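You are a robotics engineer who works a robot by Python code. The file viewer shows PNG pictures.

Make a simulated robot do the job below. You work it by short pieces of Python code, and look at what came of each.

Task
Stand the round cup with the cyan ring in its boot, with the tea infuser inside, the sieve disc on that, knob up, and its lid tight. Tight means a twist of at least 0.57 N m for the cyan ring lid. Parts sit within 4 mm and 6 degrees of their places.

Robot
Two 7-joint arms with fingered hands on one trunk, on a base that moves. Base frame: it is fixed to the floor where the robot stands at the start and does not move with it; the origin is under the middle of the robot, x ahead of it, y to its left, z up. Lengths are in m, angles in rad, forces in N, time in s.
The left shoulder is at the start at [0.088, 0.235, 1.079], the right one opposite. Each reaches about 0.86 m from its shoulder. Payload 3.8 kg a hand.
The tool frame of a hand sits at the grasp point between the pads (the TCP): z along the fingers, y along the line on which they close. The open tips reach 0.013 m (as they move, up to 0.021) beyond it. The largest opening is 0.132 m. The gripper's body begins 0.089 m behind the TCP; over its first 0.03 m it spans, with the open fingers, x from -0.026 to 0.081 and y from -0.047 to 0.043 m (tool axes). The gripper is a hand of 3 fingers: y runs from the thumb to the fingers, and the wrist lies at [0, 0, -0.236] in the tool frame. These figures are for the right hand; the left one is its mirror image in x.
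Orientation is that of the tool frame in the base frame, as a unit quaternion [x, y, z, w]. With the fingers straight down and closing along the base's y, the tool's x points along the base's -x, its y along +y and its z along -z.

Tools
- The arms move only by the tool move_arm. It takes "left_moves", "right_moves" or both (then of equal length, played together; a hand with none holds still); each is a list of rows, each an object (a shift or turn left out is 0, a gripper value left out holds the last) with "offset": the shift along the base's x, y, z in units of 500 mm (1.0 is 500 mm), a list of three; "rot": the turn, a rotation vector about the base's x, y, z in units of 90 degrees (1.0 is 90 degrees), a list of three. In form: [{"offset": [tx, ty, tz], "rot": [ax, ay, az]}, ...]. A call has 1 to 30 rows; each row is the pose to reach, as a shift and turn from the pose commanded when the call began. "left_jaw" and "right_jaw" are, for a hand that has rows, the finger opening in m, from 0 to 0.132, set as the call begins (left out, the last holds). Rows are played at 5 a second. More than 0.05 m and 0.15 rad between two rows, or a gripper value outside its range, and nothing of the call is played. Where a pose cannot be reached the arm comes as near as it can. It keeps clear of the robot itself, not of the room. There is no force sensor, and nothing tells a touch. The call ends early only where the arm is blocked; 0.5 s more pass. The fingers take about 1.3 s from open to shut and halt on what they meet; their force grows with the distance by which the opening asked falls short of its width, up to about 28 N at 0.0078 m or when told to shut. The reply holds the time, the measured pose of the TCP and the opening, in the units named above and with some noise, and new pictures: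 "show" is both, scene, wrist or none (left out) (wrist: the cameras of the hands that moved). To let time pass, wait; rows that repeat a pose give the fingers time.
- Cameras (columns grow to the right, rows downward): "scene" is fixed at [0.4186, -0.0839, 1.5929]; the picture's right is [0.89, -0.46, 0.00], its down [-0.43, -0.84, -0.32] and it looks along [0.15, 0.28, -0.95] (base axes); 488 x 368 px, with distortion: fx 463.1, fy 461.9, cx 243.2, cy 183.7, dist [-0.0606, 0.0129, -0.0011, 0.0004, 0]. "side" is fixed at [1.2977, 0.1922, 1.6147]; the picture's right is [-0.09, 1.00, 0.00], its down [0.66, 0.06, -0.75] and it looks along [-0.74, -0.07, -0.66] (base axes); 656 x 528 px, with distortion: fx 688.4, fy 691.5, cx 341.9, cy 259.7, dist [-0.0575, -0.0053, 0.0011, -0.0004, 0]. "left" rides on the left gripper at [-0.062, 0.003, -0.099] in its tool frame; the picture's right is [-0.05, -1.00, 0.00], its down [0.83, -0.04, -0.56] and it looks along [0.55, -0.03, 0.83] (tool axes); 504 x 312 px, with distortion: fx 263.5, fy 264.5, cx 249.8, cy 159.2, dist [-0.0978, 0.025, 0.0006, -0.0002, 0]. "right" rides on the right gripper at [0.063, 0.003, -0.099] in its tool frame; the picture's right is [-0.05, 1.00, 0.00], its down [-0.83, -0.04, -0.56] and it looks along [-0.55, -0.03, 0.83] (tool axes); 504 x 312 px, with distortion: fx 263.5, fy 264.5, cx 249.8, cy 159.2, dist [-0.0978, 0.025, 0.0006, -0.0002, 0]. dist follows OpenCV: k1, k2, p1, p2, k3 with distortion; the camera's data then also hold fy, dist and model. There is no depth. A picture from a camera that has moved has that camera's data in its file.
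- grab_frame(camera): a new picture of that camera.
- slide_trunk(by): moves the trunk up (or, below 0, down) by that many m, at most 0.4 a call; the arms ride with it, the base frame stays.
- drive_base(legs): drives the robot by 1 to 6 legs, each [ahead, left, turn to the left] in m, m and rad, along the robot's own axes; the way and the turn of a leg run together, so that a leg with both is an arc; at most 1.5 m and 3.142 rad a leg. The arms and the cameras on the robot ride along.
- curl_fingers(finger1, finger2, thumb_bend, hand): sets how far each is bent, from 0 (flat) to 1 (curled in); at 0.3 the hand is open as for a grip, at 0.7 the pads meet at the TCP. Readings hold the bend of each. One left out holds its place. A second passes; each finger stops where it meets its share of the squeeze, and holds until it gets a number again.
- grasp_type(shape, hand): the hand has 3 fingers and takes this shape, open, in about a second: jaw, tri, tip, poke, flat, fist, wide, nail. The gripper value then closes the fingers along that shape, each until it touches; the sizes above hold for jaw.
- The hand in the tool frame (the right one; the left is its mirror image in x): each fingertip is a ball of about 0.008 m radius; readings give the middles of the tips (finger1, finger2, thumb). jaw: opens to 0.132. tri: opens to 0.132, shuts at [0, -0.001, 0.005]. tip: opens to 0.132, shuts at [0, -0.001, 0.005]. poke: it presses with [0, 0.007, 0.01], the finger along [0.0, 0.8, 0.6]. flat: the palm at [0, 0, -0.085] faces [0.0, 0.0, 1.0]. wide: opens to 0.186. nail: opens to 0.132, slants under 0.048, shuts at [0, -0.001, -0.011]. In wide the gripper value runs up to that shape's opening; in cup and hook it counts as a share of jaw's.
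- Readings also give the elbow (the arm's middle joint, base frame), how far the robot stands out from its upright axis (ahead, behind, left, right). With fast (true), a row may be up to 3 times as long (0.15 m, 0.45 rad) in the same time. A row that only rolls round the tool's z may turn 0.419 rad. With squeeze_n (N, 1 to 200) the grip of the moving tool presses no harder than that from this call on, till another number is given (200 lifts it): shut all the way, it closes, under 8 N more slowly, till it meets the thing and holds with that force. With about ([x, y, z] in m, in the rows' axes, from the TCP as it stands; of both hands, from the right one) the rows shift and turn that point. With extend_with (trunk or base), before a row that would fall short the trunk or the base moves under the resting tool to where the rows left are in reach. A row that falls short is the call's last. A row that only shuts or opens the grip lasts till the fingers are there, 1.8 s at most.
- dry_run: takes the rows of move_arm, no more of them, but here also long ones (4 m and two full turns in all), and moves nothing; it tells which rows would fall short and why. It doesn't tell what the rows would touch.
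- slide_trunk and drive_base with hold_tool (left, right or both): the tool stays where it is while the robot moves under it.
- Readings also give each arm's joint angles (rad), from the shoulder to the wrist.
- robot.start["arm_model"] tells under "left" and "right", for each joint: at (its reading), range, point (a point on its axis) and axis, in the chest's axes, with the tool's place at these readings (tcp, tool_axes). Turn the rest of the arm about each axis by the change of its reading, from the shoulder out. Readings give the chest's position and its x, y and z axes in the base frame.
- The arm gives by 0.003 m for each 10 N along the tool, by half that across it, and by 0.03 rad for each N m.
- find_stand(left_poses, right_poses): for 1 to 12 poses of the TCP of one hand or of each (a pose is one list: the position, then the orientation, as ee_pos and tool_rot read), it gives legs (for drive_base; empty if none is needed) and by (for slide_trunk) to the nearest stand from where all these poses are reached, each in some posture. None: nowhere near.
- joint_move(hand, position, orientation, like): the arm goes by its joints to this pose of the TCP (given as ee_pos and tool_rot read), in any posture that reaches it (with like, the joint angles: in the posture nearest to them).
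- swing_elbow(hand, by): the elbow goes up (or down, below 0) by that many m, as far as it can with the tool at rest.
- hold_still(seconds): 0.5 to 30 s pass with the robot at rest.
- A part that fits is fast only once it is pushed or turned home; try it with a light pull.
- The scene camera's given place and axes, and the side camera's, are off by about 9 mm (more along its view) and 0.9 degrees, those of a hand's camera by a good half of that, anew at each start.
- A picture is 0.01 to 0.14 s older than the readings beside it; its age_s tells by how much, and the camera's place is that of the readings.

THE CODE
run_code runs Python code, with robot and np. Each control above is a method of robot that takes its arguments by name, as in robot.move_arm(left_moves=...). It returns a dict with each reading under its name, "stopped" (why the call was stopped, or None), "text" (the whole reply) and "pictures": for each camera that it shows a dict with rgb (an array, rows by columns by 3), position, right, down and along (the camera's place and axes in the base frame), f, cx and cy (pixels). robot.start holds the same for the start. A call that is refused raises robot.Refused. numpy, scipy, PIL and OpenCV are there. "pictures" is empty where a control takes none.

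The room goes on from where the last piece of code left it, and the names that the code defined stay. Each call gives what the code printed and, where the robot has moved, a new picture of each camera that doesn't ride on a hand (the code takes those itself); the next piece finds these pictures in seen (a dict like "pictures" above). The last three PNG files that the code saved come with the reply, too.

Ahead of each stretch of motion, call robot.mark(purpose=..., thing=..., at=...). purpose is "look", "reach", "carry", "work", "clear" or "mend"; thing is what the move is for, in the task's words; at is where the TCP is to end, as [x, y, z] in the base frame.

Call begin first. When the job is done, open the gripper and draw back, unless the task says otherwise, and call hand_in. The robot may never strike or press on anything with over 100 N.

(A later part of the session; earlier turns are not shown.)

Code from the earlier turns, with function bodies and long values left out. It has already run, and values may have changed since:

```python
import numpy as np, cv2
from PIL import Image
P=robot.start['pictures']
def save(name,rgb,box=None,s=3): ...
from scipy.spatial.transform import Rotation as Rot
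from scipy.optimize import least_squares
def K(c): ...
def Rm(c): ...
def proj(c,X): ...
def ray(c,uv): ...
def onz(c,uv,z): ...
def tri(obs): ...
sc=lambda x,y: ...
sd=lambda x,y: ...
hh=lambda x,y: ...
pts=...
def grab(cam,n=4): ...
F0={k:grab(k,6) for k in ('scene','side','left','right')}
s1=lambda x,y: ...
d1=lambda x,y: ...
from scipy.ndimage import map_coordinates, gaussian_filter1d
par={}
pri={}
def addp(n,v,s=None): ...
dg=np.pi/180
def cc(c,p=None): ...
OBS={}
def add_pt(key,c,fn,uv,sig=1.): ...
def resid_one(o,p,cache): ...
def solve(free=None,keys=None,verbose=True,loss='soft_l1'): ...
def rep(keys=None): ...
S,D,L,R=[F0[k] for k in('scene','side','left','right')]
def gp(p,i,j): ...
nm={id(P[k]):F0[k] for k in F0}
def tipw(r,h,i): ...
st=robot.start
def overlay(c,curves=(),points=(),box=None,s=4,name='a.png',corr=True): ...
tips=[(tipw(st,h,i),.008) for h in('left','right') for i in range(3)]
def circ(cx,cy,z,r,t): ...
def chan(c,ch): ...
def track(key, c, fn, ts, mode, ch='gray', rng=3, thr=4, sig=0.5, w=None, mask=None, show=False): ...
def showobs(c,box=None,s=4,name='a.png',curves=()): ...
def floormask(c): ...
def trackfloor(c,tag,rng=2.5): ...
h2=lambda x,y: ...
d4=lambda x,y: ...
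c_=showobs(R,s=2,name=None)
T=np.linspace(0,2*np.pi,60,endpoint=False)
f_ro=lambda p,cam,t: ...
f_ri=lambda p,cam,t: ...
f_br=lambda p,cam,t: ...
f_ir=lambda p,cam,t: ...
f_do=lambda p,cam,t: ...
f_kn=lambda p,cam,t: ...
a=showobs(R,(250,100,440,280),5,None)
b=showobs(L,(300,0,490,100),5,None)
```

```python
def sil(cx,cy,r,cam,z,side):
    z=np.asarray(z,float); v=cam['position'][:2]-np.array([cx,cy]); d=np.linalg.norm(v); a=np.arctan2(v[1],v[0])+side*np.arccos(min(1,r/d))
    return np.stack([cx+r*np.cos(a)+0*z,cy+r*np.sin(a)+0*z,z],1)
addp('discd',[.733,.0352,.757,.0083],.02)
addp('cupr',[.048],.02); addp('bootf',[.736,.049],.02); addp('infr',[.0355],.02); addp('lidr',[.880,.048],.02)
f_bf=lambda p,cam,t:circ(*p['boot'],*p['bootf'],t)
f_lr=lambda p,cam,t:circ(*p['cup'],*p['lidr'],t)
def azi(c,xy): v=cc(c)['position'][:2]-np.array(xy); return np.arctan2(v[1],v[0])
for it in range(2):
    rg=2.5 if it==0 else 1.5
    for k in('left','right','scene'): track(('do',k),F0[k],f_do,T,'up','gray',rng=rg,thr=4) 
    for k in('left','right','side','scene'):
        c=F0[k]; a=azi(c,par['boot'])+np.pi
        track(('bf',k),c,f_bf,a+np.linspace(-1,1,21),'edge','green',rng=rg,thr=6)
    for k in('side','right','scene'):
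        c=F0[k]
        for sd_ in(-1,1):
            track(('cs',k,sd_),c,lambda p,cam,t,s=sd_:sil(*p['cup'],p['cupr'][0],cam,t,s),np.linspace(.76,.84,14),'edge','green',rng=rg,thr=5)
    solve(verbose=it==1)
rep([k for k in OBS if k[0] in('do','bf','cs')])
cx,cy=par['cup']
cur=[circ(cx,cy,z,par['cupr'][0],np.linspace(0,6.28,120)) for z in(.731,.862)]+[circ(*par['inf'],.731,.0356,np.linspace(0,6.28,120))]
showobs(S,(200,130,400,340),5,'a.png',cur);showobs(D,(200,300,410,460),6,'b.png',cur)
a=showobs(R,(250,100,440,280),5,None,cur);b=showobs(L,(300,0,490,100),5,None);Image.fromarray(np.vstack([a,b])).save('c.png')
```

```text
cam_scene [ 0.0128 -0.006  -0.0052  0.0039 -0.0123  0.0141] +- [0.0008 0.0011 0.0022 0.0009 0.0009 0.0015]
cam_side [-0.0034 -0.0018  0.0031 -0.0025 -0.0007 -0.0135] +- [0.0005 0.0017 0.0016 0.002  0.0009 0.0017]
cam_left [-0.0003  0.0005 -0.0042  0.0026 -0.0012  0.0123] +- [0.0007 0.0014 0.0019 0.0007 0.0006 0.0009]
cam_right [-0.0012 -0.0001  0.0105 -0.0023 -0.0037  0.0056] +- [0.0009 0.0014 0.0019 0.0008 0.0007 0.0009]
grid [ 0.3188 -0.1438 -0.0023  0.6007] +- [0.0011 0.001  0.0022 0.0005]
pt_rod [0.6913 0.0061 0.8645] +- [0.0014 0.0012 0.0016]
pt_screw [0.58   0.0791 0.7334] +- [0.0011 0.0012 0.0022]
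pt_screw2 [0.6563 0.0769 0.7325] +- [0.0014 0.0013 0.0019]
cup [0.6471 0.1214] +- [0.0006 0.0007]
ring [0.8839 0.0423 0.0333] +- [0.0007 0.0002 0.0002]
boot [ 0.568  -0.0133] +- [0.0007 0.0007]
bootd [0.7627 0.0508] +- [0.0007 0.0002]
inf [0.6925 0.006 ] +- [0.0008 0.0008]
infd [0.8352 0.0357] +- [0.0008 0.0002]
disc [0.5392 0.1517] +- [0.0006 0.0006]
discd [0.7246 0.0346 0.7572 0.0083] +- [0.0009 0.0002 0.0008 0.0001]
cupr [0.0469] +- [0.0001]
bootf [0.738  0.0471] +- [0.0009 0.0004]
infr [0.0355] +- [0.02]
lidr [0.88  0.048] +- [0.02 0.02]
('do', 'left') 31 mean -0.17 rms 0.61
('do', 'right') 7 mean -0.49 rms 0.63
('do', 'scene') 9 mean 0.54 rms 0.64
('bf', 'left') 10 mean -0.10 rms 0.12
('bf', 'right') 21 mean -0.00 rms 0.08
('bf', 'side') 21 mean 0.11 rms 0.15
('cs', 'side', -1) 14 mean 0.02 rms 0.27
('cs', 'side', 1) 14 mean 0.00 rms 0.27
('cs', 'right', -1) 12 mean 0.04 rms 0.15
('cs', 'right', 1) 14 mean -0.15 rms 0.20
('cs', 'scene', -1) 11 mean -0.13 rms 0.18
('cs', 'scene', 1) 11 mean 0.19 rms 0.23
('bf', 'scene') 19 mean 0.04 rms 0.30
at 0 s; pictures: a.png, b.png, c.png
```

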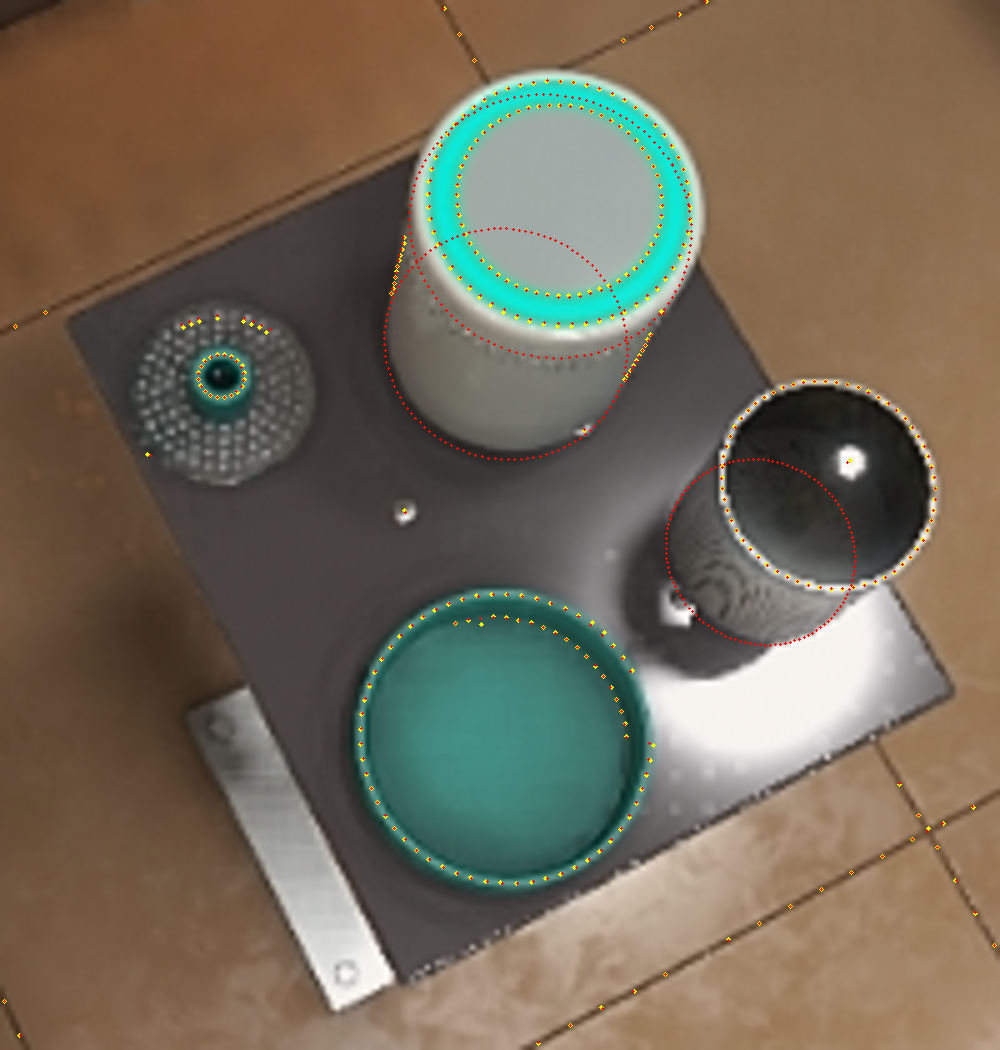

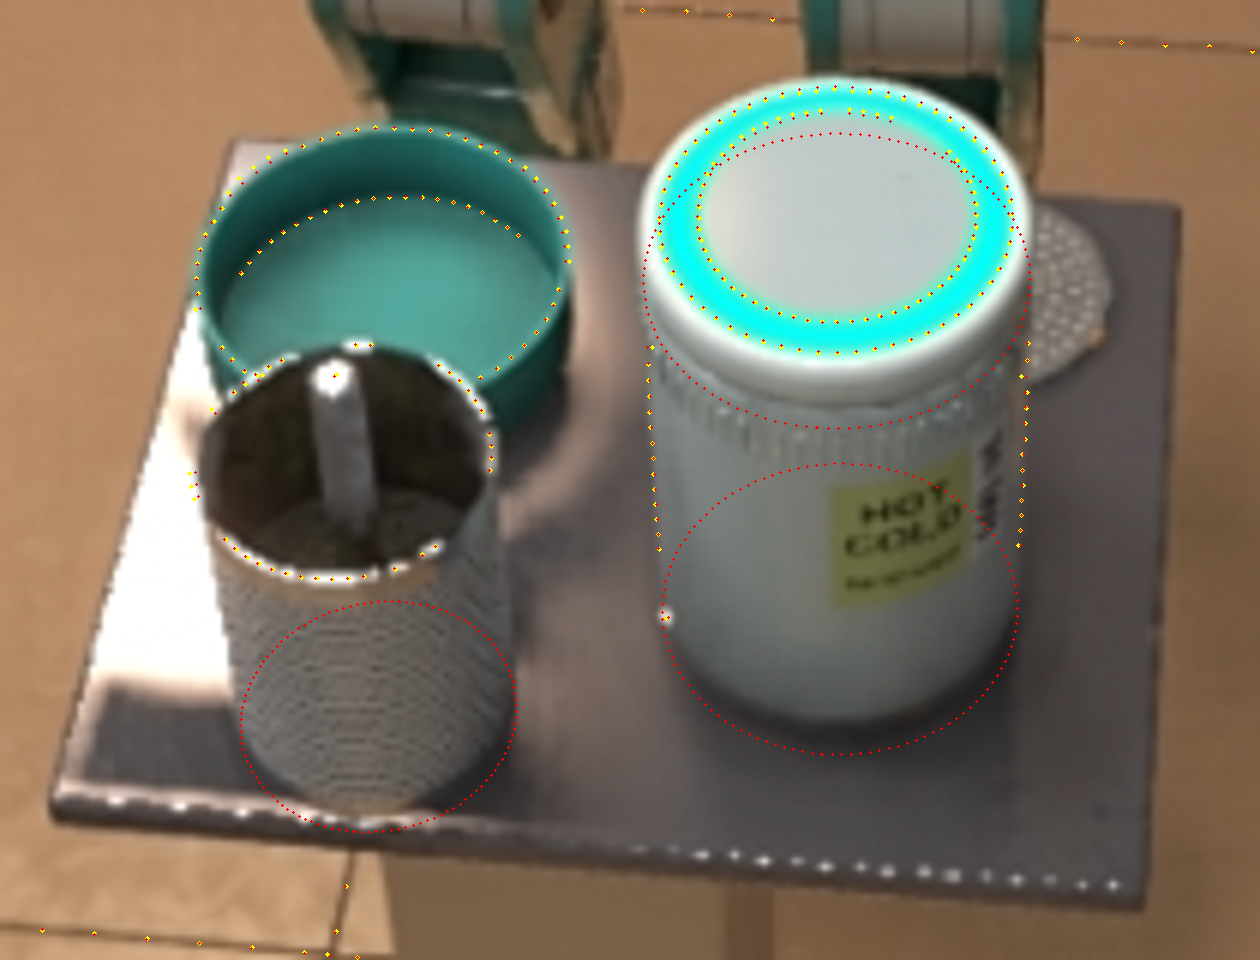

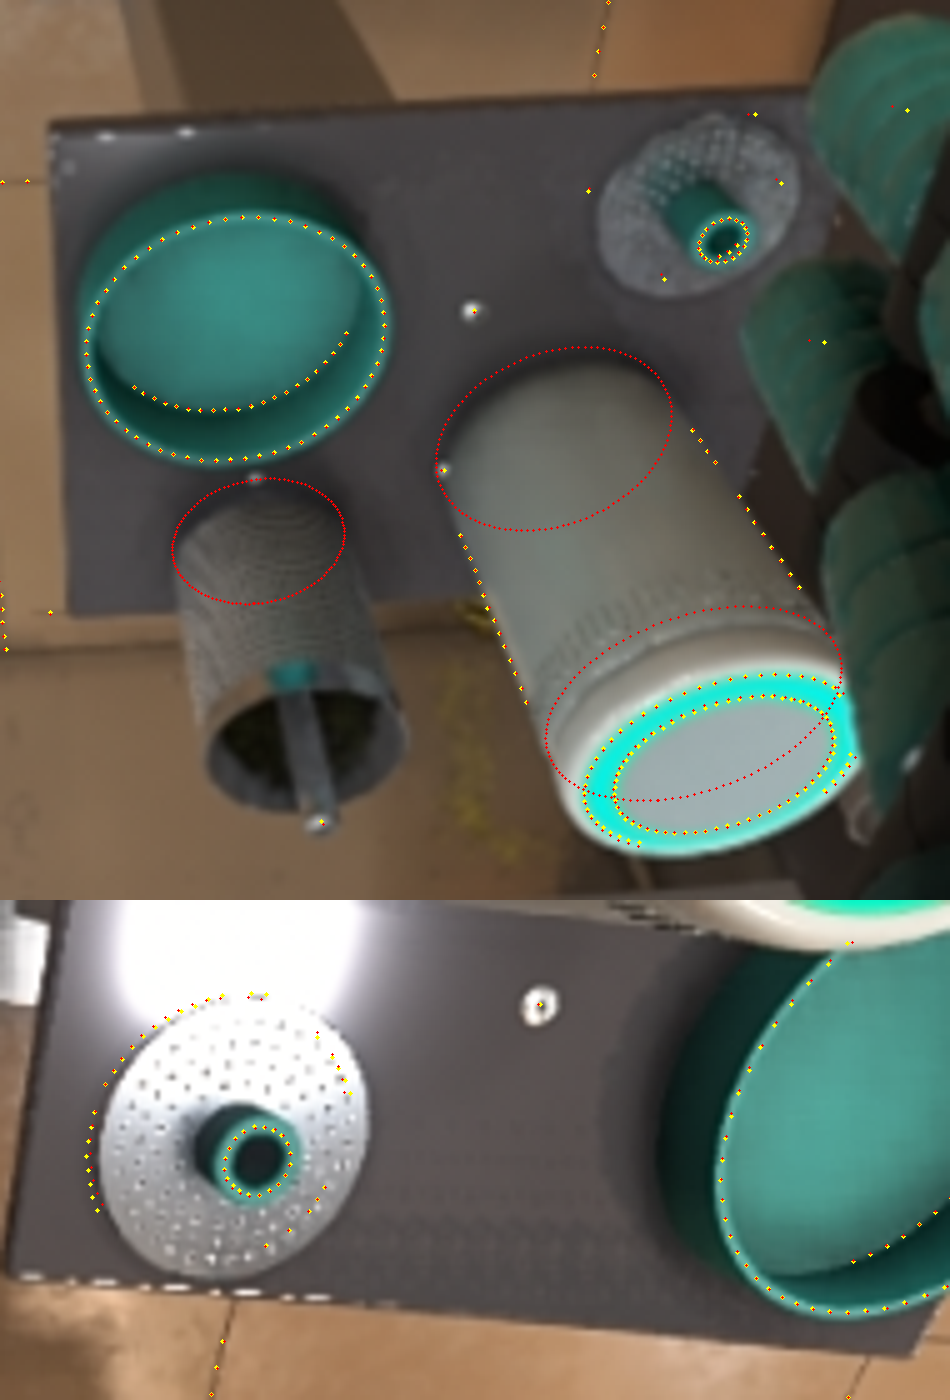

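```python
addp('discd',[.736,.0345,.757,.0083],.02)
addp('infb',[.735,.0356],[.02,.0005]); addp('tab',[.735,.497,.726,-.072,.197,0],.03)
f_ib=lambda p,cam,t:circ(*p['inf'],*p['infb'],t)
for it in range(2):
    rg=2.5 if it==0 else 1.5
    for k in('left','right','scene'): track(('do',k),F0[k],f_do,T,'down','gray',rng=rg,thr=3) 
    solve(verbose=False)
print({k:np.round(par[k],4) for k in('disc','discd','cup','boot','inf')})
rep([k for k in OBS if k[0] in('do',)])
for n,c,uv in (('nl',S,sc(68,322)),('nr',S,sc(402,985)),('fr',S,sc(955,690)),('nl',D,sd(985,170)),('nr',D,sd(193,117)),('fr',D,sd(42,668)),('fl',D,sd(953,742))):
    print(n,np.round(onz(cc(c),uv,.735),4))
d2=lambda x,y:(x/2-.5,y/2-.5)
print('pump',tri([(cc(S),d2(234,75)),(cc(D),d2(1170,650))]), tri([(cc(S),d2(234,75)),(cc(D),d2(1140,505))]))
a=showobs(R,(350,100,440,180),8,None);b=showobs(L,(300,0,390,100),8,None);Image.fromarray(np.vstack([a,b])).save('c.png')
def Rside(a,pitch=0):
    z=np.array([np.cos(a)*np.cos(pitch),np.sin(a)*np.cos(pitch),-np.sin(pitch)]); y=np.array([np.sin(a),-np.cos(a),0]); x=np.cross(y,z)
    return Rot.from_matrix(np.stack([x,y,z],1))
def Rtop(yaw): return Rot.from_rotvec([0,0,yaw])*Rot.from_quat([0,1,0,0])
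def pose(p,R_): return [float(v) for v in p]+[float(v) for v in R_.as_quat()]
for a in(35,45,55,65):
  for pt in(0,15):
    r=robot.find_stand(right_poses=[pose([.647,.121,.805],Rside(a*dg,pt*dg)),pose([.568,-.013,.808],Rside(a*dg,pt*dg))],
      left_poses=[pose([.568,-.013,.88],Rtop(0)),pose([.647,.121,.745],Rtop(0)),pose([.6925,.006,.87],Rtop(0)),pose([.6925,.006,1.03],Rtop(0)),pose([.568,-.013,1.03],Rtop(0)),pose([.539,.152,.75],Rtop(0))])
    print(a,pt,r['text'])
```

```text
{'disc': array([0.5393, 0.1516]), 'discd': array([0.7374, 0.0351, 0.7571, 0.0083]), 'cup': array([0.647 , 0.1213]), 'boot': array([ 0.568 , -0.0133]), 'inf': array([0.6924, 0.0059])}
('do', 'left') 57 mean 0.00 rms 0.16
('do', 'right') 53 mean -0.24 rms 0.41
('do', 'scene') 47 mean 0.47 rms 0.89
nl [0.4993 0.2038 0.735 ]
nr [ 0.4978 -0.0717  0.735 ]
fr [ 0.7282 -0.072   0.735 ]
nl [0.5009 0.2062 0.735 ]
nr [ 0.5014 -0.0721  0.735 ]
fr [ 0.7293 -0.0716  0.735 ]
fl [0.7294 0.205  0.735 ]
pump (array([0.47275913, 0.54689003, 0.78810967]), [array([11.3, 12.5]), array([ 15.9, -11.5])]) (array([0.45946119, 0.4759314 , 0.91208994]), [array([2.6, 3.1]), array([ 3.5, -2.5])])
35 0 legs: [[0.15, -0.075, 0.0]]
by: 0.0
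35 15 legs: [[0.15, -0.15, 0.0]]
by: 0.0
45 0 legs: [[0.15, -0.15, 0.0]]
by: 0.0
45 15 legs: [[0.15, -0.15, 0.0]]
by: 0.0
55 0 legs: [[0.15, -0.15, 0.0]]
by: 0.0
55 15 legs: [[0.15, -0.15, 0.0]]
by: 0.0
65 0 legs: [[0.15, -0.075, 0.0]]
by: 0.0
65 15 legs: [[0.15, -0.15, 0.0]]
by: 0.0
at 0 s; pictures: scene, side, c.png
```

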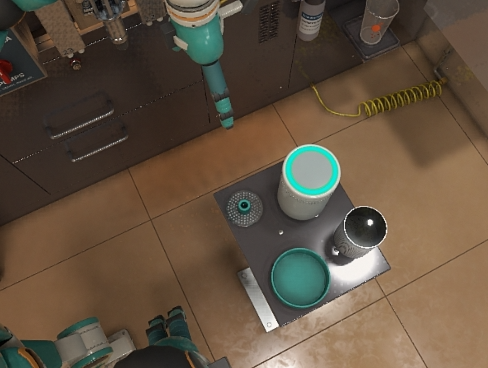

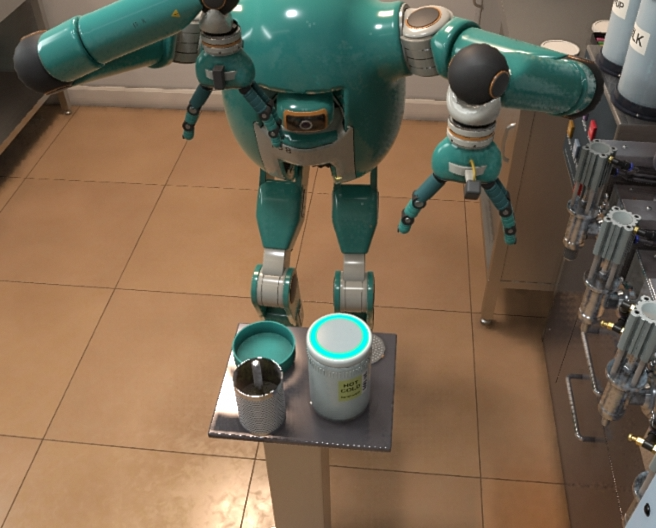

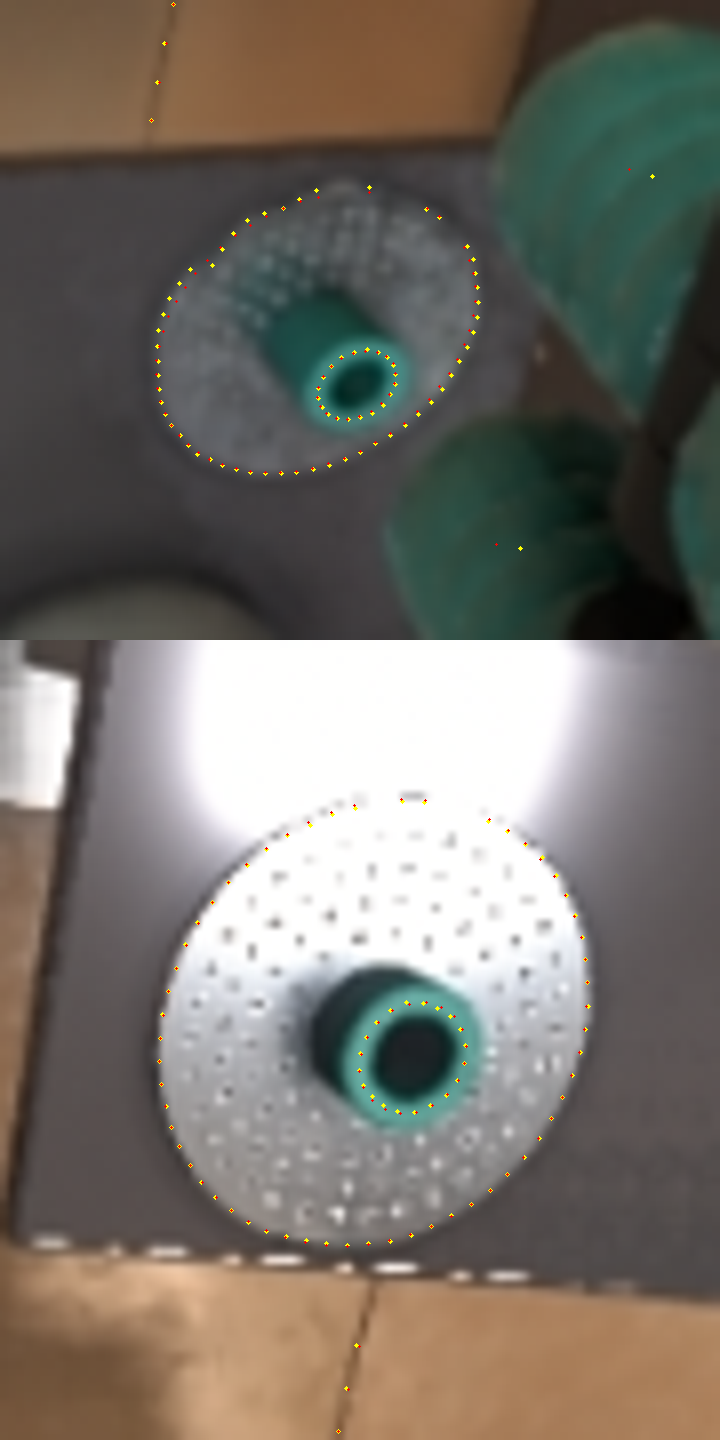

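```python
AM=robot.start['arm_model']
def fk(h,q,chest):
    m=AM[h]; Rr=np.eye(3); t=np.zeros(3); pts_=[]; axs=[]
    for i in range(7):
        p=Rr@np.array(m['point'][i])+t; a=Rr@np.array(m['axis'][i]); a/=np.linalg.norm(a)
        pts_.append(p); axs.append(a)
        Q=Rot.from_rotvec(a*(q[i]-m['at'][i])).as_matrix(); Rr=Q@Rr; t=Q@(t-p)+p
    tcp=Rr@np.array(m['tcp'])+t; Rt=Rr@np.array(m['tool_axes']).T
    cp,ca=chest; C=np.array(ca).T
    return C@tcp+cp,C@Rt,np.array(pts_)@C.T+cp,np.array(axs)@C.T
def ik(h,p,R_,chest,q0,it=60,pull=None):
    q=np.array(q0,float); rg=np.array(AM[h]['range']); Rt=R_.as_matrix()
    for k in range(it):
        t,Rr,ps,ax=fk(h,q,chest)
        e=np.r_[p-t,.3*Rot.from_matrix(Rt@Rr.T).as_rotvec()]
        J=np.r_[np.cross(ax,t-ps).T,.3*ax.T]
        Jp=J.T@np.linalg.inv(J@J.T+1e-4*np.eye(6)); dq=Jp@e
        lo=q-rg[:,0];hi=rg[:,1]-q
        g=np.clip(.45-lo,0,None)**2-np.clip(.45-hi,0,None)**2
        if k<it-10: dq+=(np.eye(7)-Jp@J)@(g*1.0)
        dq*=min(1,.3/np.abs(dq).max()); q=np.clip(q+dq,rg[:,0],rg[:,1])
    mar=np.minimum(q-rg[:,0],rg[:,1]-q)
    return q,np.linalg.norm(e),mar,ps[3]
ch0=(np.array(st['chest position']),st['chest axes'])
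print(fk('left',st['left_joint angles'],ch0)[0],fk('right',st['right_joint angles'],ch0)[0])
LP={'lid':[.568,-.013,.882],'down':[.647,.121,.75],'rod':[.6925,.006,.86],'rodup':[.6925,.006,1.0],'overcup':[.568,-.013,1.015],'disc':[.539,.152,.752]}
for b in([.1,-.05],[.12,-.1],[.15,-.1],[.18,-.1],[.15,-.15]):
    ch=(ch0[0]+np.r_[b,0],ch0[1]); print('base',b)
    for k,p in LP.items():
        q,e,m,el=ik('left',np.array(p),Rtop(0),ch,st['left_joint angles']); print('  ',k,np.round(q,2),'e %.4f'%e,'m %.2f'%m.min(),np.round(el,2))
    for k,p in (('cup',[.647,.121,.815]),('boot',[.568,-.013,.818])):
        q=st['right_joint angles']
        R0=Rtop(0);R1=Rside(55*dg); rv=(R1*R0.inv()).as_rotvec()
        for s in np.linspace(0,1,6)[1:]:
            p0=np.array(st['right_ee_pos'])+np.r_[b,0]
            q,e,m,el=ik('right',p0+s*(np.array(p)-p0),Rot.from_rotvec(rv*s)*R0,ch,q,30)
        print('   R',k,np.round(q,2),'e %.4f'%e,'m %.2f'%m.min(),np.round(el,2), np.round(np.linalg.norm(rv),2))
```

```text
[0.53919271 0.27994322 1.00535829] [ 0.36221101 -0.07783909  1.0313332 ]
base [0.1, -0.05]
   lid [ 1.98  0.82 -1.24  1.8  -1.5   1.61 -0.14] e 0.0000 m 0.39 [0.5  0.28 1.1 ]
   down [ 1.55  0.94 -1.08  1.6  -1.79  1.54 -0.6 ] e 0.0000 m 0.47 [0.46 0.35 1.  ]
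   rod [ 1.94  0.68 -1.22  1.25 -1.59  1.62 -0.58] e 0.0000 m 0.38 [0.51 0.24 1.08]
   rodup [ 2.33  0.72 -1.49  1.12 -1.22  1.67 -0.67] e 0.0000 m 0.34 [0.49 0.22 1.2 ]
   overcup [ 2.37  0.88 -1.39  1.67 -1.16  1.64 -0.25] e 0.0000 m 0.37 [0.47 0.27 1.22]
   disc [ 1.4   1.18 -1.04  2.07 -1.8   1.52 -0.37] e 0.0000 m 0.44 [0.4  0.42 1.01]
   R cup [ 0.87  0.2  -0.64  1.61  0.63 -0.23  1.32] e 0.0000 m 0.60 [ 0.32 -0.3   0.77] 2.48
   R boot [ 0.56  0.55 -0.58  2.06  0.79 -0.23  1.27] e 0.0000 m 0.45 [ 0.24 -0.43  0.78] 2.48
base [0.12, -0.1]
   lid [ 1.92  0.97 -1.2   1.97 -1.48  1.62 -0.14] e 0.0000 m 0.39 [0.5  0.28 1.1 ]
   down [ 1.47  1.09 -1.04  1.71 -1.77  1.52 -0.64] e 0.0000 m 0.49 [0.45 0.34 1.01]
   rod [ 1.89  0.85 -1.21  1.45 -1.58  1.62 -0.55] e 0.0000 m 0.39 [0.51 0.24 1.08]
   rodup [ 2.31  0.9  -1.48  1.33 -1.23  1.66 -0.64] e 0.0000 m 0.35 [0.49 0.23 1.2 ]
   overcup [ 2.35  1.05 -1.37  1.84 -1.14  1.65 -0.24] e 0.0000 m 0.36 [0.47 0.27 1.22]
   disc [ 1.29  1.35 -0.99  2.15 -1.78  1.45 -0.46] e 0.0000 m 0.36 [0.38 0.4  1.03]
   R cup [ 0.86  0.06 -0.65  1.55  0.43 -0.25  1.41] e 0.0000 m 0.46 [ 0.33 -0.3   0.77] 2.48
   R boot [ 0.54  0.39 -0.63  2.06  0.53 -0.31  1.39] e 0.0000 m 0.46 [ 0.24 -0.43  0.76] 2.48
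base [0.15, -0.1]
   lid [ 1.91  0.99 -1.19  2.08 -1.48  1.62 -0.05] e 0.0000 m 0.39 [0.52 0.28 1.1 ]
   down [ 1.44  1.14 -1.04  1.84 -1.77  1.51 -0.56] e 0.0000 m 0.50 [0.46 0.36 1.01]
   rod [ 1.87  0.9  -1.2   1.6  -1.57  1.62 -0.45] e 0.0000 m 0.39 [0.54 0.26 1.08]
   rodup [ 2.31  0.96 -1.45  1.49 -1.22  1.65 -0.54] e 0.0000 m 0.35 [0.52 0.25 1.2 ]
   overcup [ 2.34  1.07 -1.32  1.95 -1.12  1.64 -0.15] e 0.0000 m 0.36 [0.5  0.28 1.22]
   disc [ 1.24  1.39 -0.96  2.26 -1.8   1.45 -0.39] e 0.0000 m 0.25 [0.4  0.41 1.03]
   R cup [ 0.78  0.04 -0.68  1.64  0.32 -0.28  1.46] e 0.0000 m 0.44 [ 0.33 -0.3   0.76] 2.48
   R boot [ 0.46  0.38 -0.65  2.13  0.45 -0.32  1.4 ] e 0.0000 m 0.39 [ 0.25 -0.43  0.75] 2.48
base [0.18, -0.1]
   lid [ 1.91  1.   -1.17  2.19 -1.47  1.62  0.05] e 0.0000 m 0.33 [0.55 0.29 1.1 ]
   down [ 1.4   1.19 -1.03  1.97 -1.78  1.5  -0.49] e 0.0000 m 0.51 [0.48 0.37 1.01]
   rod [ 1.86  0.94 -1.19  1.74 -1.56  1.62 -0.36] e 0.0000 m 0.39 [0.56 0.27 1.08]
   rodup [ 2.3   1.01 -1.42  1.63 -1.21  1.65 -0.45] e 0.0000 m 0.36 [0.54 0.26 1.2 ]
   overcup [ 2.33  1.09 -1.27  2.05 -1.09  1.64 -0.06] e 0.0000 m 0.36 [0.52 0.28 1.22]
   disc [ 1.16  1.42 -0.92  2.36 -1.82  1.45 -0.33] e 0.0000 m 0.15 [0.42 0.42 1.03]
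   R cup [ 0.7   0.03 -0.71  1.72  0.22 -0.31  1.5 ] e 0.0000 m 0.43 [ 0.34 -0.31  0.75] 2.48
   R boot [ 0.38  0.37 -0.68  2.19  0.38 -0.32  1.4 ] e 0.0000 m 0.32 [ 0.25 -0.43  0.75] 2.48
base [0.15, -0.15]
   lid [ 1.84  1.14 -1.13  2.15 -1.47  1.62 -0.14] e 0.0000 m 0.37 [0.5  0.28 1.1 ]
   down [ 1.37  1.25 -1.    1.84 -1.74  1.47 -0.68] e 0.0000 m 0.54 [0.44 0.33 1.02]
   rod [ 1.82  1.02 -1.17  1.65 -1.56  1.62 -0.53] e 0.0000 m 0.39 [0.52 0.25 1.08]
   rodup [ 2.29  1.09 -1.46  1.54 -1.22  1.66 -0.61] e 0.0000 m 0.35 [0.5  0.23 1.2 ]
   overcup [ 2.32  1.22 -1.32  2.01 -1.11  1.66 -0.24] e 0.0000 m 0.35 [0.47 0.27 1.21]
   disc [ 1.15  1.54 -0.93  2.24 -1.75  1.35 -0.54] e 0.0000 m 0.28 [0.36 0.38 1.06]
   R cup [ 0.84 -0.09 -0.69  1.49  0.18 -0.25  1.53] e 0.0000 m 0.32 [ 0.34 -0.31  0.77] 2.48
   R boot [ 0.51  0.24 -0.71  2.04  0.29 -0.35  1.47] e 0.0000 m 0.47 [ 0.25 -0.43  0.74] 2.48
at 0 s; pictures: none, as the robot has not moved
```

```python
def onx(c,uv,x):
    d=ray(c,uv); return c['position']+d*(x-c['position'][0])/d[0]
def ony(c,uv,y):
    d=ray(c,uv); return c['position']+d*(y-c['position'][1])/d[1]
Dc=cc(D); tcpL=np.array(st['left_ee_pos'])
for n,uv,dx in(('base',d4(1078,350),0),('k1',d4(996,453),.009),('k2',d4(952,520),.009),('tip',d4(935,552),0),('f k1',d4(1342,489),.021),('f k2',d4(1358,564),.021)):
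    print(n,np.round(onx(Dc,uv,tcpL[0]+dx)-tcpL,4))
print('pump tops',[np.round(ony(Dc,d2(*u),.48),3) for u in((1200,295),(1243,437),(1295,615),(1140,505),(1170,655),(1210,845),(1185,260))])
print('belly dot',tri([(Dc,d4(675,352)),(cc(L),hh(837,683))]))
print('sensor',np.round(ony(Dc,d4(543,140),0),3))
def chest_at(b):
    Q=Rot.from_rotvec([0,0,b[2]]).as_matrix()
    return (Q@ch0[0]+np.r_[b[:2],0],np.array(ch0[1])@Q.T)
for b in([.09,-.15,0],[.10,-.13,0],[.11,-.15,.15],[.12,-.17,.25]):
    ch=chest_at(b); print('base',b)
    for k,p in LP.items():
        q,e,m,el=ik('left',np.array(p),Rtop(0),ch,st['left_joint angles']); print('  ',k,np.round(q,2),'e %.4f'%e,'m %.2f'%m.min(),np.round(el,2))
    q=[.86,.06,-.65,1.55,.43,-.25,1.41]
    for k,p,a in (('pre',[.647-.08*.82,.121-.08*.57,.83],35),('cup',[.647,.121,.815],35),('boot',[.568,-.013,.818],65)):
        q,e,m,el=ik('right',np.array(p),Rside(a*dg),ch,q,30)
        print('   R',k,np.round(q,2),'e %.4f'%e,'m %.2f'%m.min(),np.round(el,2))
```

```text
base [-0.     -0.0321  0.0869]
k1 [ 0.009  -0.0568  0.049 ]
k2 [ 0.009  -0.0701  0.0189]
tip [ 0.     -0.0751 -0.0032]
f k1 [0.021  0.0593 0.0511]
f k2 [0.021  0.0696 0.0194]
pump tops [array([0.436, 0.48 , 1.087]), array([0.592, 0.48 , 1.081]), array([0.744, 0.48 , 1.073]), array([0.434, 0.48 , 0.885]), array([0.593, 0.48 , 0.877]), array([0.758, 0.48 , 0.874]), array([0.381, 0.48 , 1.083])]
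belly dot (array([0.08531797, 0.06426633, 0.76106823]), [array([-0. ,  0.2]), array([-0. ,  0.2])])
sensor [0.103 0.    0.9  ]
base [0.09, -0.15, 0]
   lid [ 1.87  1.09 -1.17  1.92 -1.49  1.62 -0.31] e 0.0000 m 0.38 [0.45 0.26 1.1 ]
   down [ 1.46  1.13 -1.02  1.56 -1.74  1.5  -0.82] e 0.0000 m 0.51 [0.41 0.3  1.01]
   rod [ 1.87  0.9  -1.19  1.34 -1.58  1.63 -0.72] e 0.0000 m 0.38 [0.48 0.21 1.08]
   rodup [ 2.3   0.94 -1.51  1.21 -1.24  1.67 -0.8 ] e 0.0000 m 0.34 [0.46 0.19 1.2 ]
   overcup [ 2.34  1.15 -1.41  1.78 -1.16  1.66 -0.41] e 0.0000 m 0.35 [0.43 0.25 1.21]
   disc [ 1.26  1.42 -0.96  2.01 -1.72  1.4  -0.66] e 0.0000 m 0.50 [0.34 0.37 1.04]
   R pre [ 0.5  -0.35 -0.6   1.64 -0.57 -0.3   1.82] e 0.0000 m 0.05 [ 0.17 -0.25  0.77]
   R cup [ 0.86 -0.32 -0.55  1.26 -1.06 -0.3   2.53] e 0.0000 m 0.08 [ 0.26 -0.24  0.79]
   R boot [ 0.97  0.57 -0.95  1.84 -0.13 -0.11  2.4 ] e 0.0000 m 0.60 [ 0.35 -0.5   0.82]
base [0.1, -0.13, 0]
   lid [ 1.89  1.04 -1.19  1.93 -1.49  1.62 -0.25] e 0.0000 m 0.39 [0.47 0.27 1.1 ]
   down [ 1.47  1.11 -1.03  1.62 -1.75  1.5  -0.75] e 0.0000 m 0.50 [0.42 0.32 1.01]
   rod [ 1.88  0.88 -1.2   1.38 -1.58  1.62 -0.66] e 0.0000 m 0.38 [0.49 0.22 1.08]
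   rodup [ 2.3   0.92 -1.5   1.25 -1.23  1.67 -0.74] e 0.0000 m 0.34 [0.47 0.21 1.2 ]
   overcup [ 2.34  1.11 -1.4   1.8  -1.15  1.65 -0.35] e 0.0000 m 0.35 [0.44 0.26 1.22]
   disc [ 1.28  1.39 -0.97  2.07 -1.74  1.42 -0.58] e 0.0000 m 0.45 [0.35 0.38 1.04]
   R pre [ 0.45 -0.31 -0.62  1.73 -0.48 -0.32  1.73] e 0.0000 m 0.09 [ 0.16 -0.25  0.76]
   R cup [ 0.77 -0.31 -0.54  1.37 -0.89 -0.28  2.3 ] e 0.0000 m 0.09 [ 0.25 -0.23  0.78]
   R boot [ 0.92  0.62 -0.93  1.9  -0.03 -0.1   2.3 ] e 0.0000 m 0.61 [ 0.34 -0.5   0.82]
base [0.11, -0.15, 0.15]
   lid [ 1.95  0.9  -1.22  1.84 -1.49  1.62 -0.34] e 0.0000 m 0.39 [0.44 0.26 1.1 ]
   down [ 1.56  0.93 -1.07  1.48 -1.78  1.53 -0.85] e 0.0000 m 0.47 [0.4 0.3 1. ]
   rod [ 1.94  0.7  -1.22  1.24 -1.6   1.63 -0.76] e 0.0000 m 0.38 [0.47 0.2  1.08]
   rodup [ 2.33  0.73 -1.5   1.1  -1.23  1.67 -0.85] e 0.0000 m 0.34 [0.45 0.18 1.2 ]
   overcup [ 2.36  0.96 -1.4   1.71 -1.16  1.64 -0.44] e 0.0000 m 0.36 [0.42 0.24 1.22]
   disc [ 1.39  1.22 -1.02  1.96 -1.77  1.49 -0.67] e 0.0000 m 0.51 [0.33 0.37 1.02]
   R pre [ 0.37 -0.34 -0.55  1.79 -0.65 -0.31  1.81] e 0.0000 m 0.06 [ 0.17 -0.25  0.77]
   R cup [ 0.75 -0.22 -0.55  1.47 -1.02 -0.41  2.48] e 0.0000 m 0.18 [ 0.28 -0.25  0.77]
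   R boot [ 0.75  0.65 -0.8   2.01 -0.17 -0.18  2.35] e 0.0000 m 0.50 [ 0.36 -0.51  0.8 ]
base [0.12, -0.17, 0.25]
   lid [ 1.97  0.82 -1.24  1.79 -1.5   1.62 -0.41] e 0.0000 m 0.39 [0.42 0.25 1.1 ]
   down [ 1.61  0.83 -1.09  1.4  -1.8   1.54 -0.93] e 0.0000 m 0.47 [0.39 0.28 1.  ]
   rod [ 1.97  0.59 -1.23  1.16 -1.6   1.63 -0.84] e 0.0000 m 0.38 [0.45 0.18 1.08]
   rodup [ 2.34  0.63 -1.49  1.01 -1.23  1.68 -0.93] e 0.0000 m 0.33 [0.44 0.16 1.2 ]
   overcup [ 2.37  0.89 -1.4   1.66 -1.16  1.64 -0.52] e 0.0000 m 0.37 [0.4  0.23 1.22]
   disc [ 1.44  1.13 -1.04  1.89 -1.78  1.52 -0.76] e 0.0000 m 0.49 [0.31 0.35 1.01]
   R pre [ 0.32 -0.38 -0.52  1.82 -0.8  -0.29  1.9 ] e 0.0000 m 0.02 [ 0.17 -0.26  0.77]
   R cup [ 0.75 -0.16 -0.58  1.52 -1.09 -0.51  2.59] e 0.0000 m 0.24 [ 0.31 -0.27  0.77]
   R boot [ 0.65  0.64 -0.74  2.08 -0.27 -0.24  2.39] e 0.0000 m 0.44 [ 0.38 -0.51  0.79]
at 0 s; pictures: none, as the robot has not moved
```

```python
rng_=np.random.default_rng(0)
def sweep(h,p,R_,ch,n=25,q0=None):
    out=[];rg=np.array(AM[h]['range'])
    for i in range(n):
        q=np.array(q0)+rng_.normal(0,.6,7); q=np.clip(q,rg[:,0],rg[:,1])
        q,e,m,el=ik(h,np.array(p),R_,ch,q,30)
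        if e<1e-4: out.append((m.min(),q,el))
    out.sort(key=lambda x:-x[0]); return out
for b in([.11,-.15,.15],[.13,-.14,.15],[.13,-.15,.25]):
    ch=chest_at(b); print(b)
    for k,p,a in (('pre',[.647-.09*.82,.121-.09*.57,.83],35),('cup',[.647,.121,.815],35),('boot',[.568,-.013,.818],65)):
        o=sweep('right',p,Rside(a*dg),ch,12,[1.2,.2,-1,1.5,0,-.3,1.8])
        for m,q,el in o[:1]+o[len(o)//2:len(o)//2+1]: print('  ',k,np.round(q,2),round(m,2),np.round(el,2))
```

```text
[0.11, -0.15, 0.15]
   pre [ 0.59 -0.03 -0.79  1.84 -0.95 -0.63  2.45] 0.38 [ 0.25 -0.32  0.75]
   pre [ 0.84  0.18 -1.01  1.85 -0.93 -0.91  2.75] 0.26 [ 0.34 -0.36  0.77]
   cup [ 0.85 -0.09 -0.7   1.48 -1.02 -0.56  2.68] 0.32 [ 0.32 -0.28  0.77]
   cup [ 0.79 -0.15 -0.62  1.48 -1.02 -0.48  2.58] 0.25 [ 0.3  -0.27  0.77]
   boot [ 0.46  0.17 -0.35  2.    1.08 -0.57  0.7 ] 0.51 [ 0.24 -0.41  0.74]
   boot [ 0.71  0.6  -0.74  2.01  0.18 -0.18  1.96] 0.5 [ 0.35 -0.5   0.79]
[0.13, -0.14, 0.15]
   pre [ 1.31  0.37 -1.5   1.92  2.38  1.41  0.02] 0.48 [ 0.49 -0.34  0.86]
   pre [ 0.41 -0.14 -0.72  1.89 -0.91 -0.48  2.22] 0.26 [ 0.21 -0.3   0.75]
   cup [ 0.77 -0.09 -0.71  1.56 -1.01 -0.56  2.61] 0.31 [ 0.32 -0.28  0.76]
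   cup [ 0.72 -0.15 -0.65  1.56 -1.01 -0.49  2.53] 0.25 [ 0.3  -0.27  0.76]
   boot [ 0.54  0.48 -0.6   2.07  0.75 -0.28  1.24] 0.44 [ 0.31 -0.48  0.77]
   boot [ 0.64  0.61 -0.73  2.08  0.19 -0.19  1.91] 0.44 [ 0.35 -0.5   0.79]
[0.13, -0.15, 0.25]
   pre [ 0.61  0.11 -0.87  1.94 -1.02 -0.81  2.59] 0.41 [ 0.31 -0.34  0.74]
   pre [ 0.42 -0.09 -0.71  1.93 -1.   -0.55  2.34] 0.31 [ 0.23 -0.31  0.74]
   cup [ 0.77 -0.02 -0.71  1.62 -1.03 -0.65  2.67] 0.33 [ 0.34 -0.29  0.76]
   cup [ 0.85  0.06 -0.8   1.62 -1.   -0.75  2.77] 0.24 [ 0.37 -0.3   0.77]
   boot [ 0.39  0.35 -0.42  2.12  0.89 -0.39  0.98] 0.39 [ 0.28 -0.45  0.75]
   boot [ 0.56  0.64 -0.68  2.13 -0.09 -0.22  2.17] 0.38 [ 0.36 -0.51  0.79]
at 0 s; pictures: none, as the robot has not moved
```

```python
robot.mark(purpose='reach',thing='round cup with the cyan ring',at=[0.498,-0.171,1.03])
r=robot.drive_base(legs=[[0.115,-0.155,0.15]])
print(r['text']); last=r
F1={k:grab(k,4) for k in ('left','right')}
a=overlay(F1['left'],s=2,name=None);b=overlay(F1['right'],s=2,name=None);Image.fromarray(np.vstack([a,b])).save('a.png')
```

```text
t: 2.4
left_ee_pos: [0.6186, 0.2121, 1.0056]
left_tool_rot: [-0.075, 0.997, 0.0, 0.0]
left_finger_gap: 0.1316
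left_shape: jaw
left_bend: [0.3, 0.3, 0.3]
left_fingertips: [[-0.0123, 0.0741, 0.0042], [0.0118, 0.074, 0.0052], [-0.0004, -0.0747, 0.0042]]
left_joint angles: [1.848, 1.244, -0.841, 1.557, -1.471, 1.976, -0.791]
left_elbow: [0.3857, 0.3498, 1.121]
right_ee_pos: [0.4983, -0.1678, 1.0312]
right_tool_rot: [-0.074, 0.997, -0.001, -0.001]
right_finger_gap: 0.132
right_shape: jaw
right_bend: [0.3, 0.3, 0.3]
right_fingertips: [[0.0118, 0.0744, 0.0053], [-0.0124, 0.0737, 0.0051], [0.0002, -0.0745, 0.0035]]
right_joint angles: [2.082, 0.937, -0.852, 2.077, 2.0, -1.918, 0.155]
right_elbow: [0.5543, -0.4413, 1.1545]
trunk travel left (down, up): [-0.375, 0.107]
robot x, y, heading: [0.1243, -0.1441, 0.153]
stands out: [0.628, 0.28, 0.524, 0.426]
chest position: [0.1669, -0.1387, 1.0745]
chest axes: [[0.8828, 0.1333, -0.4504], [-0.1492, 0.9888, 0.0002], [0.4454, 0.067, 0.8928]]
at 2 s; pictures: scene, side, a.png
```

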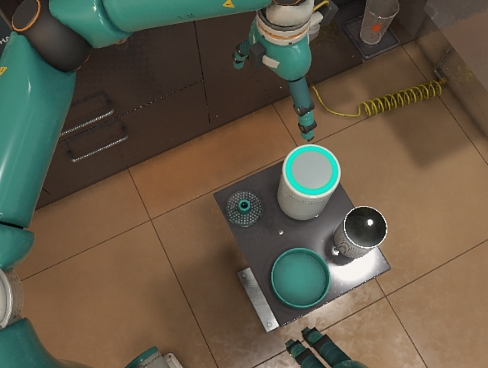

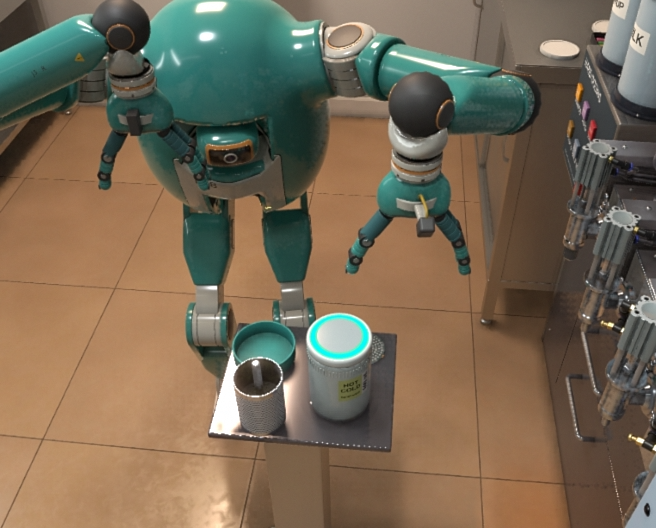

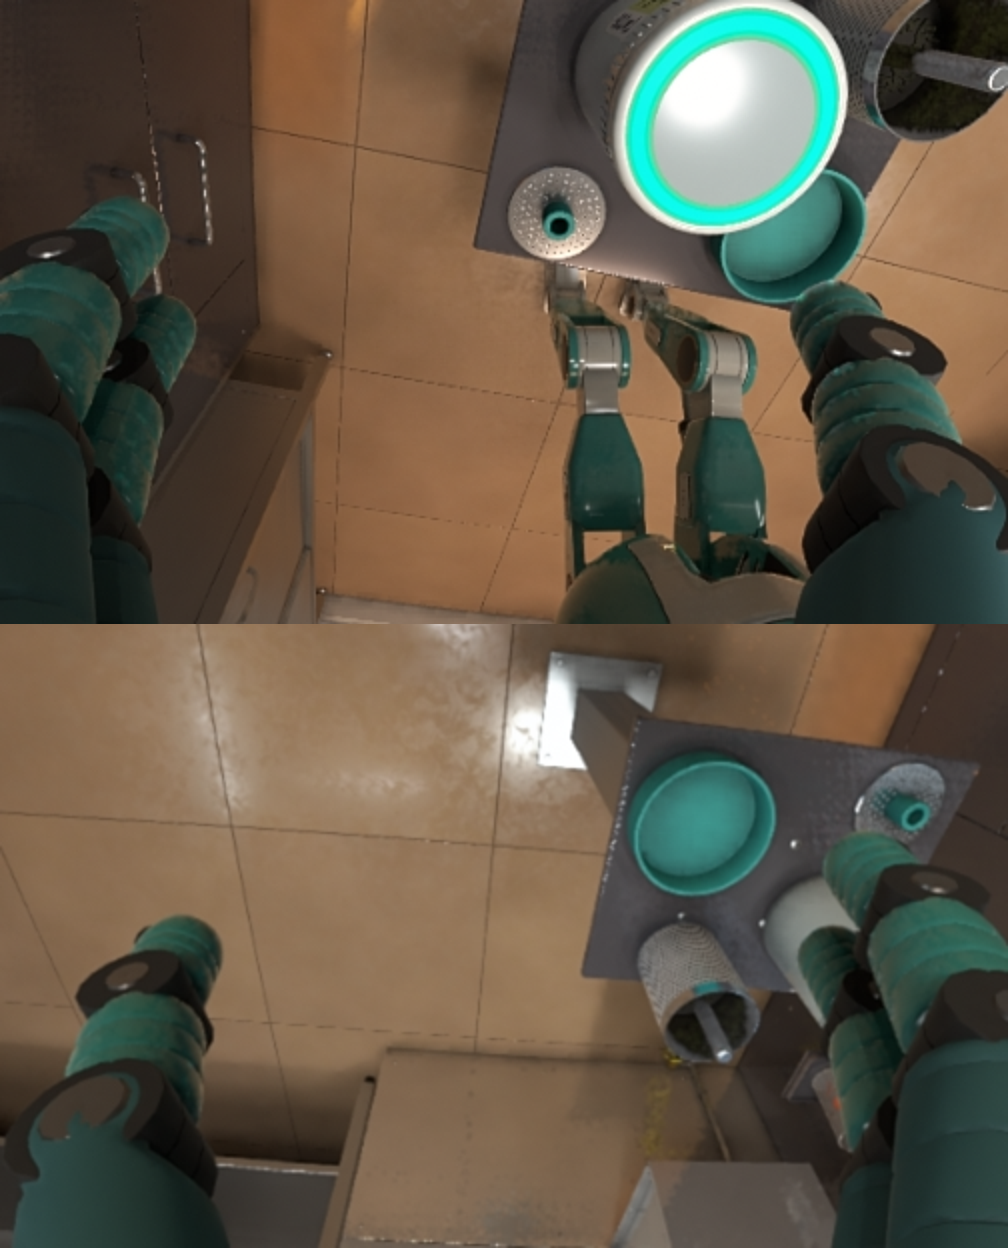

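```python
def handframe(c,tag):
    c['pk']='n_'+tag; addp(c['pk'],np.zeros(6),[.0015]*3+[.0006]*3)
for h in('left','right'):
    handframe(F0[h],h+'0'); handframe(F1[h],h+'1')
def fingermask(c):
    im=c['img']; 
    return lambda u: True
L1,R1=F1['left'],F1['right']
for it in range(2):
    rg=3 if it==0 else 1.5
    for h in('left','right'):
        c=F1[h]; trackfloor(c,h+'1',rg)
        track(('kn',h,1),c,f_kn,T[::3],'bright','green',rng=rg*.7,thr=8)
        track(('do',h,1),c,f_do,T,'down','gray',rng=rg*.7,thr=6,mask=(lambda u:u[1]<103) if h=='right' else None)
    track(('ro','left',1),L1,f_ro,T,'up','red',rng=rg,thr=15)
    track(('ri','left',1),L1,f_ri,T,'down','red',rng=rg,thr=15)
    track(('br','right',1),R1,f_br,T,'bright','green',rng=rg,thr=8)
    track(('br','left',1),L1,f_br,T,'bright','green',rng=rg,thr=8,mask=lambda u:u[1]>122 and (u[0]<395 or u[1]<135) or u[0]>422)
    solve(verbose=it==1)
rep([k for k in OBS if k[-1]==1 and k[0] in('ro','ri','br','kn','do') or k[0]=='tip'])
cur=[circ(*par['inf'],*par['infd'],T)]+[circ(*par['inf'],z,.005,T[::3]) for z in(.84,.85,.86,.865)]
a=showobs(L1,(240,0,504,160),5,None,cur);b=showobs(R1,(240,50,504,230),5,None,cur);Image.fromarray(np.vstack([a,b])).save('a.png')

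cmd={h:[np.array(last[h+'_ee_pos']),Rot.from_quat(last[h+'_tool_rot'])] for h in('left','right')}
def rows_from(h,poses):
    p0,R0=cmd[h]
    return [dict(offset=[float(v) for v in (p-p0)/.5],rot=[float(v) for v in (R_*R0.inv()).as_rotvec()/(np.pi/2)]) for p,R_ in poses]
def slerp(Ra,Rb,s): return Rot.from_rotvec((Rb*Ra.inv()).as_rotvec()*s)*Ra
def bez(ps,s):
    ps=[np.array(p,float) for p in ps]
    while len(ps)>1: ps=[a+(b-a)*s for a,b in zip(ps[:-1],ps[1:])]
    return ps[0]
def chk(h,poses):
    pp=[tuple(cmd[h])]+list(poses)
    return len(poses),max(np.linalg.norm(a[0]-b[0]) for a,b in zip(pp[:-1],pp[1:])),max((b[1]*a[1].inv()).magnitude() for a,b in zip(pp[:-1],pp[1:]))
a0=35*dg; zc=np.array([np.cos(a0),np.sin(a0),0])
G=np.r_[par['cup'],.815]; pre=G-.085*zc+[0,0,.02]
p0,R0=cmd['right']; N=20
path=[(bez([p0,[.50,-.10,1.0],pre-.05*zc+[0,0,.05],pre],s),slerp(R0,Rside(a0),min(1,s*1.05))) for s in np.linspace(0,1,N+1)[1:]]
print(chk('right',path))
for p,R_ in path[::2]: print(np.round(p,3),np.round(R_.as_matrix()[:,2],2),np.round(R_.as_matrix()[:,1],2),np.round(p-.236*R_.as_matrix()[:,2],3))
print(robot.dry_run(right_moves=rows_from('right',path+[(G-.04*zc,Rside(a0)),(G,Rside(a0))]))['text'])
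```

```text
cam_scene [ 0.0127 -0.0059 -0.005   0.0036 -0.0121  0.0146] +- [0.0007 0.001  0.002  0.0009 0.0008 0.0014]
cam_side [-0.0036 -0.0016  0.0033 -0.0029 -0.0012 -0.0127] +- [0.0005 0.0016 0.0014 0.0018 0.0008 0.0016]
cam_left [-0.0009  0.0004 -0.0038  0.003  -0.0013  0.0122] +- [0.0012 0.0016 0.002  0.0008 0.0007 0.0009]
cam_right [-0.0015 -0.0002  0.011  -0.0022 -0.0032  0.0063] +- [0.0013 0.0016 0.002  0.0009 0.0008 0.001 ]
grid [ 0.3184 -0.1437 -0.0026  0.6005] +- [0.001  0.0009 0.002  0.0005]
pt_rod [0.6908 0.006  0.8646] +- [0.0014 0.0012 0.0016]
pt_screw [0.5797 0.079  0.7334] +- [0.0011 0.0012 0.0022]
pt_screw2 [0.6559 0.0768 0.7326] +- [0.0014 0.0013 0.0019]
cup [0.6466 0.1212] +- [0.0006 0.0006]
ring [0.8841 0.0423 0.0336] +- [0.0006 0.0001 0.0001]
boot [ 0.5677 -0.0132] +- [0.0006 0.0006]
bootd [0.7628 0.0507] +- [0.0006 0.0001]
inf [0.692  0.0058] +- [0.0007 0.0008]
infd [0.8352 0.0356] +- [0.0008 0.0002]
disc [0.5392 0.1515] +- [0.0006 0.0005]
discd [0.7375 0.0352 0.7572 0.0083] +- [0.0007 0.0001 0.0007 0.0001]
cupr [0.0469] +- [0.0001]
bootf [0.7383 0.0469] +- [0.0009 0.0004]
infr [0.0355] +- [0.02]
lidr [0.88  0.048] +- [0.02 0.02]
infb [0.735  0.0356] +- [0.02   0.0005]
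tab [ 0.735  0.497  0.726 -0.072  0.197 -0.   ] +- [0.03 0.03 0.03 0.03 0.03 0.03]
n_left0 [ 0.0005 -0.0002 -0.0002 -0.0002  0.0002  0.0002] +- [0.0011 0.0011 0.0011 0.0005 0.0005 0.0005]
n_left1 [-0.0006  0.0002 -0.      0.0003 -0.0002 -0.0001] +- [0.0011 0.0011 0.0011 0.0005 0.0005 0.0005]
n_right0 [ 0.0006 -0.0003 -0.0001  0.0002 -0.0005 -0.0004] +- [0.0011 0.0011 0.0011 0.0005 0.0005 0.0005]
n_right1 [-0.0007  0.0003  0.0008 -0.0003  0.0004  0.0005] +- [0.0011 0.0011 0.0011 0.0005 0.0005 0.0005]
('tip', 'left', 0) 2 mean -2.27 rms 2.28
('tip', 'left', 1) 2 mean -0.38 rms 0.40
('tip', 'left', 2) 2 mean -0.20 rms 0.66
('tip', 'right', 0) 2 mean -1.91 rms 2.18
('tip', 'right', 1) 2 mean -1.74 rms 2.22
('tip', 'right', 2) 2 mean -0.61 rms 0.99
('kn', 'left', 1) 19 mean 0.17 rms 0.25
('do', 'left', 1) 60 mean 0.00 rms 0.11
('kn', 'right', 1) 20 mean -0.15 rms 0.18
('do', 'right', 1) 35 mean -0.21 rms 0.44
('ro', 'left', 1) 60 mean -0.02 rms 0.24
('ri', 'left', 1) 42 mean -0.19 rms 0.35
('br', 'right', 1) 60 mean 0.05 rms 0.12
('br', 'left', 1) 32 mean 0.06 rms 0.20
(20, np.float64(0.019030724789011952), 0.14788355601426778)
[ 0.499 -0.157  1.026] [-0.04  0.1  -0.99] [-0.04  0.99  0.1 ] [ 0.507 -0.18   1.261]
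[ 0.501 -0.133  1.012] [-0.07  0.3  -0.95] [0.17 0.94 0.29] [ 0.518 -0.204  1.236]
[ 0.506 -0.106  0.994] [-0.06  0.5  -0.87] [0.38 0.81 0.44] [ 0.52  -0.223  1.199]
[ 0.511 -0.077  0.974] [-0.    0.66 -0.75] [0.57 0.62 0.54] [ 0.512 -0.233  1.151]
[ 0.519 -0.048  0.952] [ 0.09  0.79 -0.61] [0.72 0.37 0.59] [ 0.496 -0.233  1.096]
[ 0.527 -0.019  0.928] [ 0.22  0.86 -0.46] [0.81 0.09 0.57] [ 0.475 -0.222  1.037]
[0.537 0.008 0.905] [ 0.37  0.87 -0.31] [ 0.85 -0.18  0.5 ] [ 0.449 -0.198  0.978]
[0.548 0.032 0.882] [ 0.53  0.83 -0.18] [ 0.82 -0.44  0.37] [ 0.422 -0.163  0.924]
[0.559 0.052 0.861] [ 0.68  0.73 -0.07] [ 0.72 -0.66  0.2 ] [ 0.398 -0.119  0.878]
[0.571 0.067 0.843] [ 0.82  0.58 -0.  ] [ 0.58 -0.82  0.  ] [ 0.378 -0.069  0.843]
every row is in reach
right fingertips at the last pose, as now bent (base frame): [[0.693, 0.063, 0.827], [0.693, 0.062, 0.803], [0.607, 0.184, 0.815]]
at 2 s; pictures: scene, side, a.png
```

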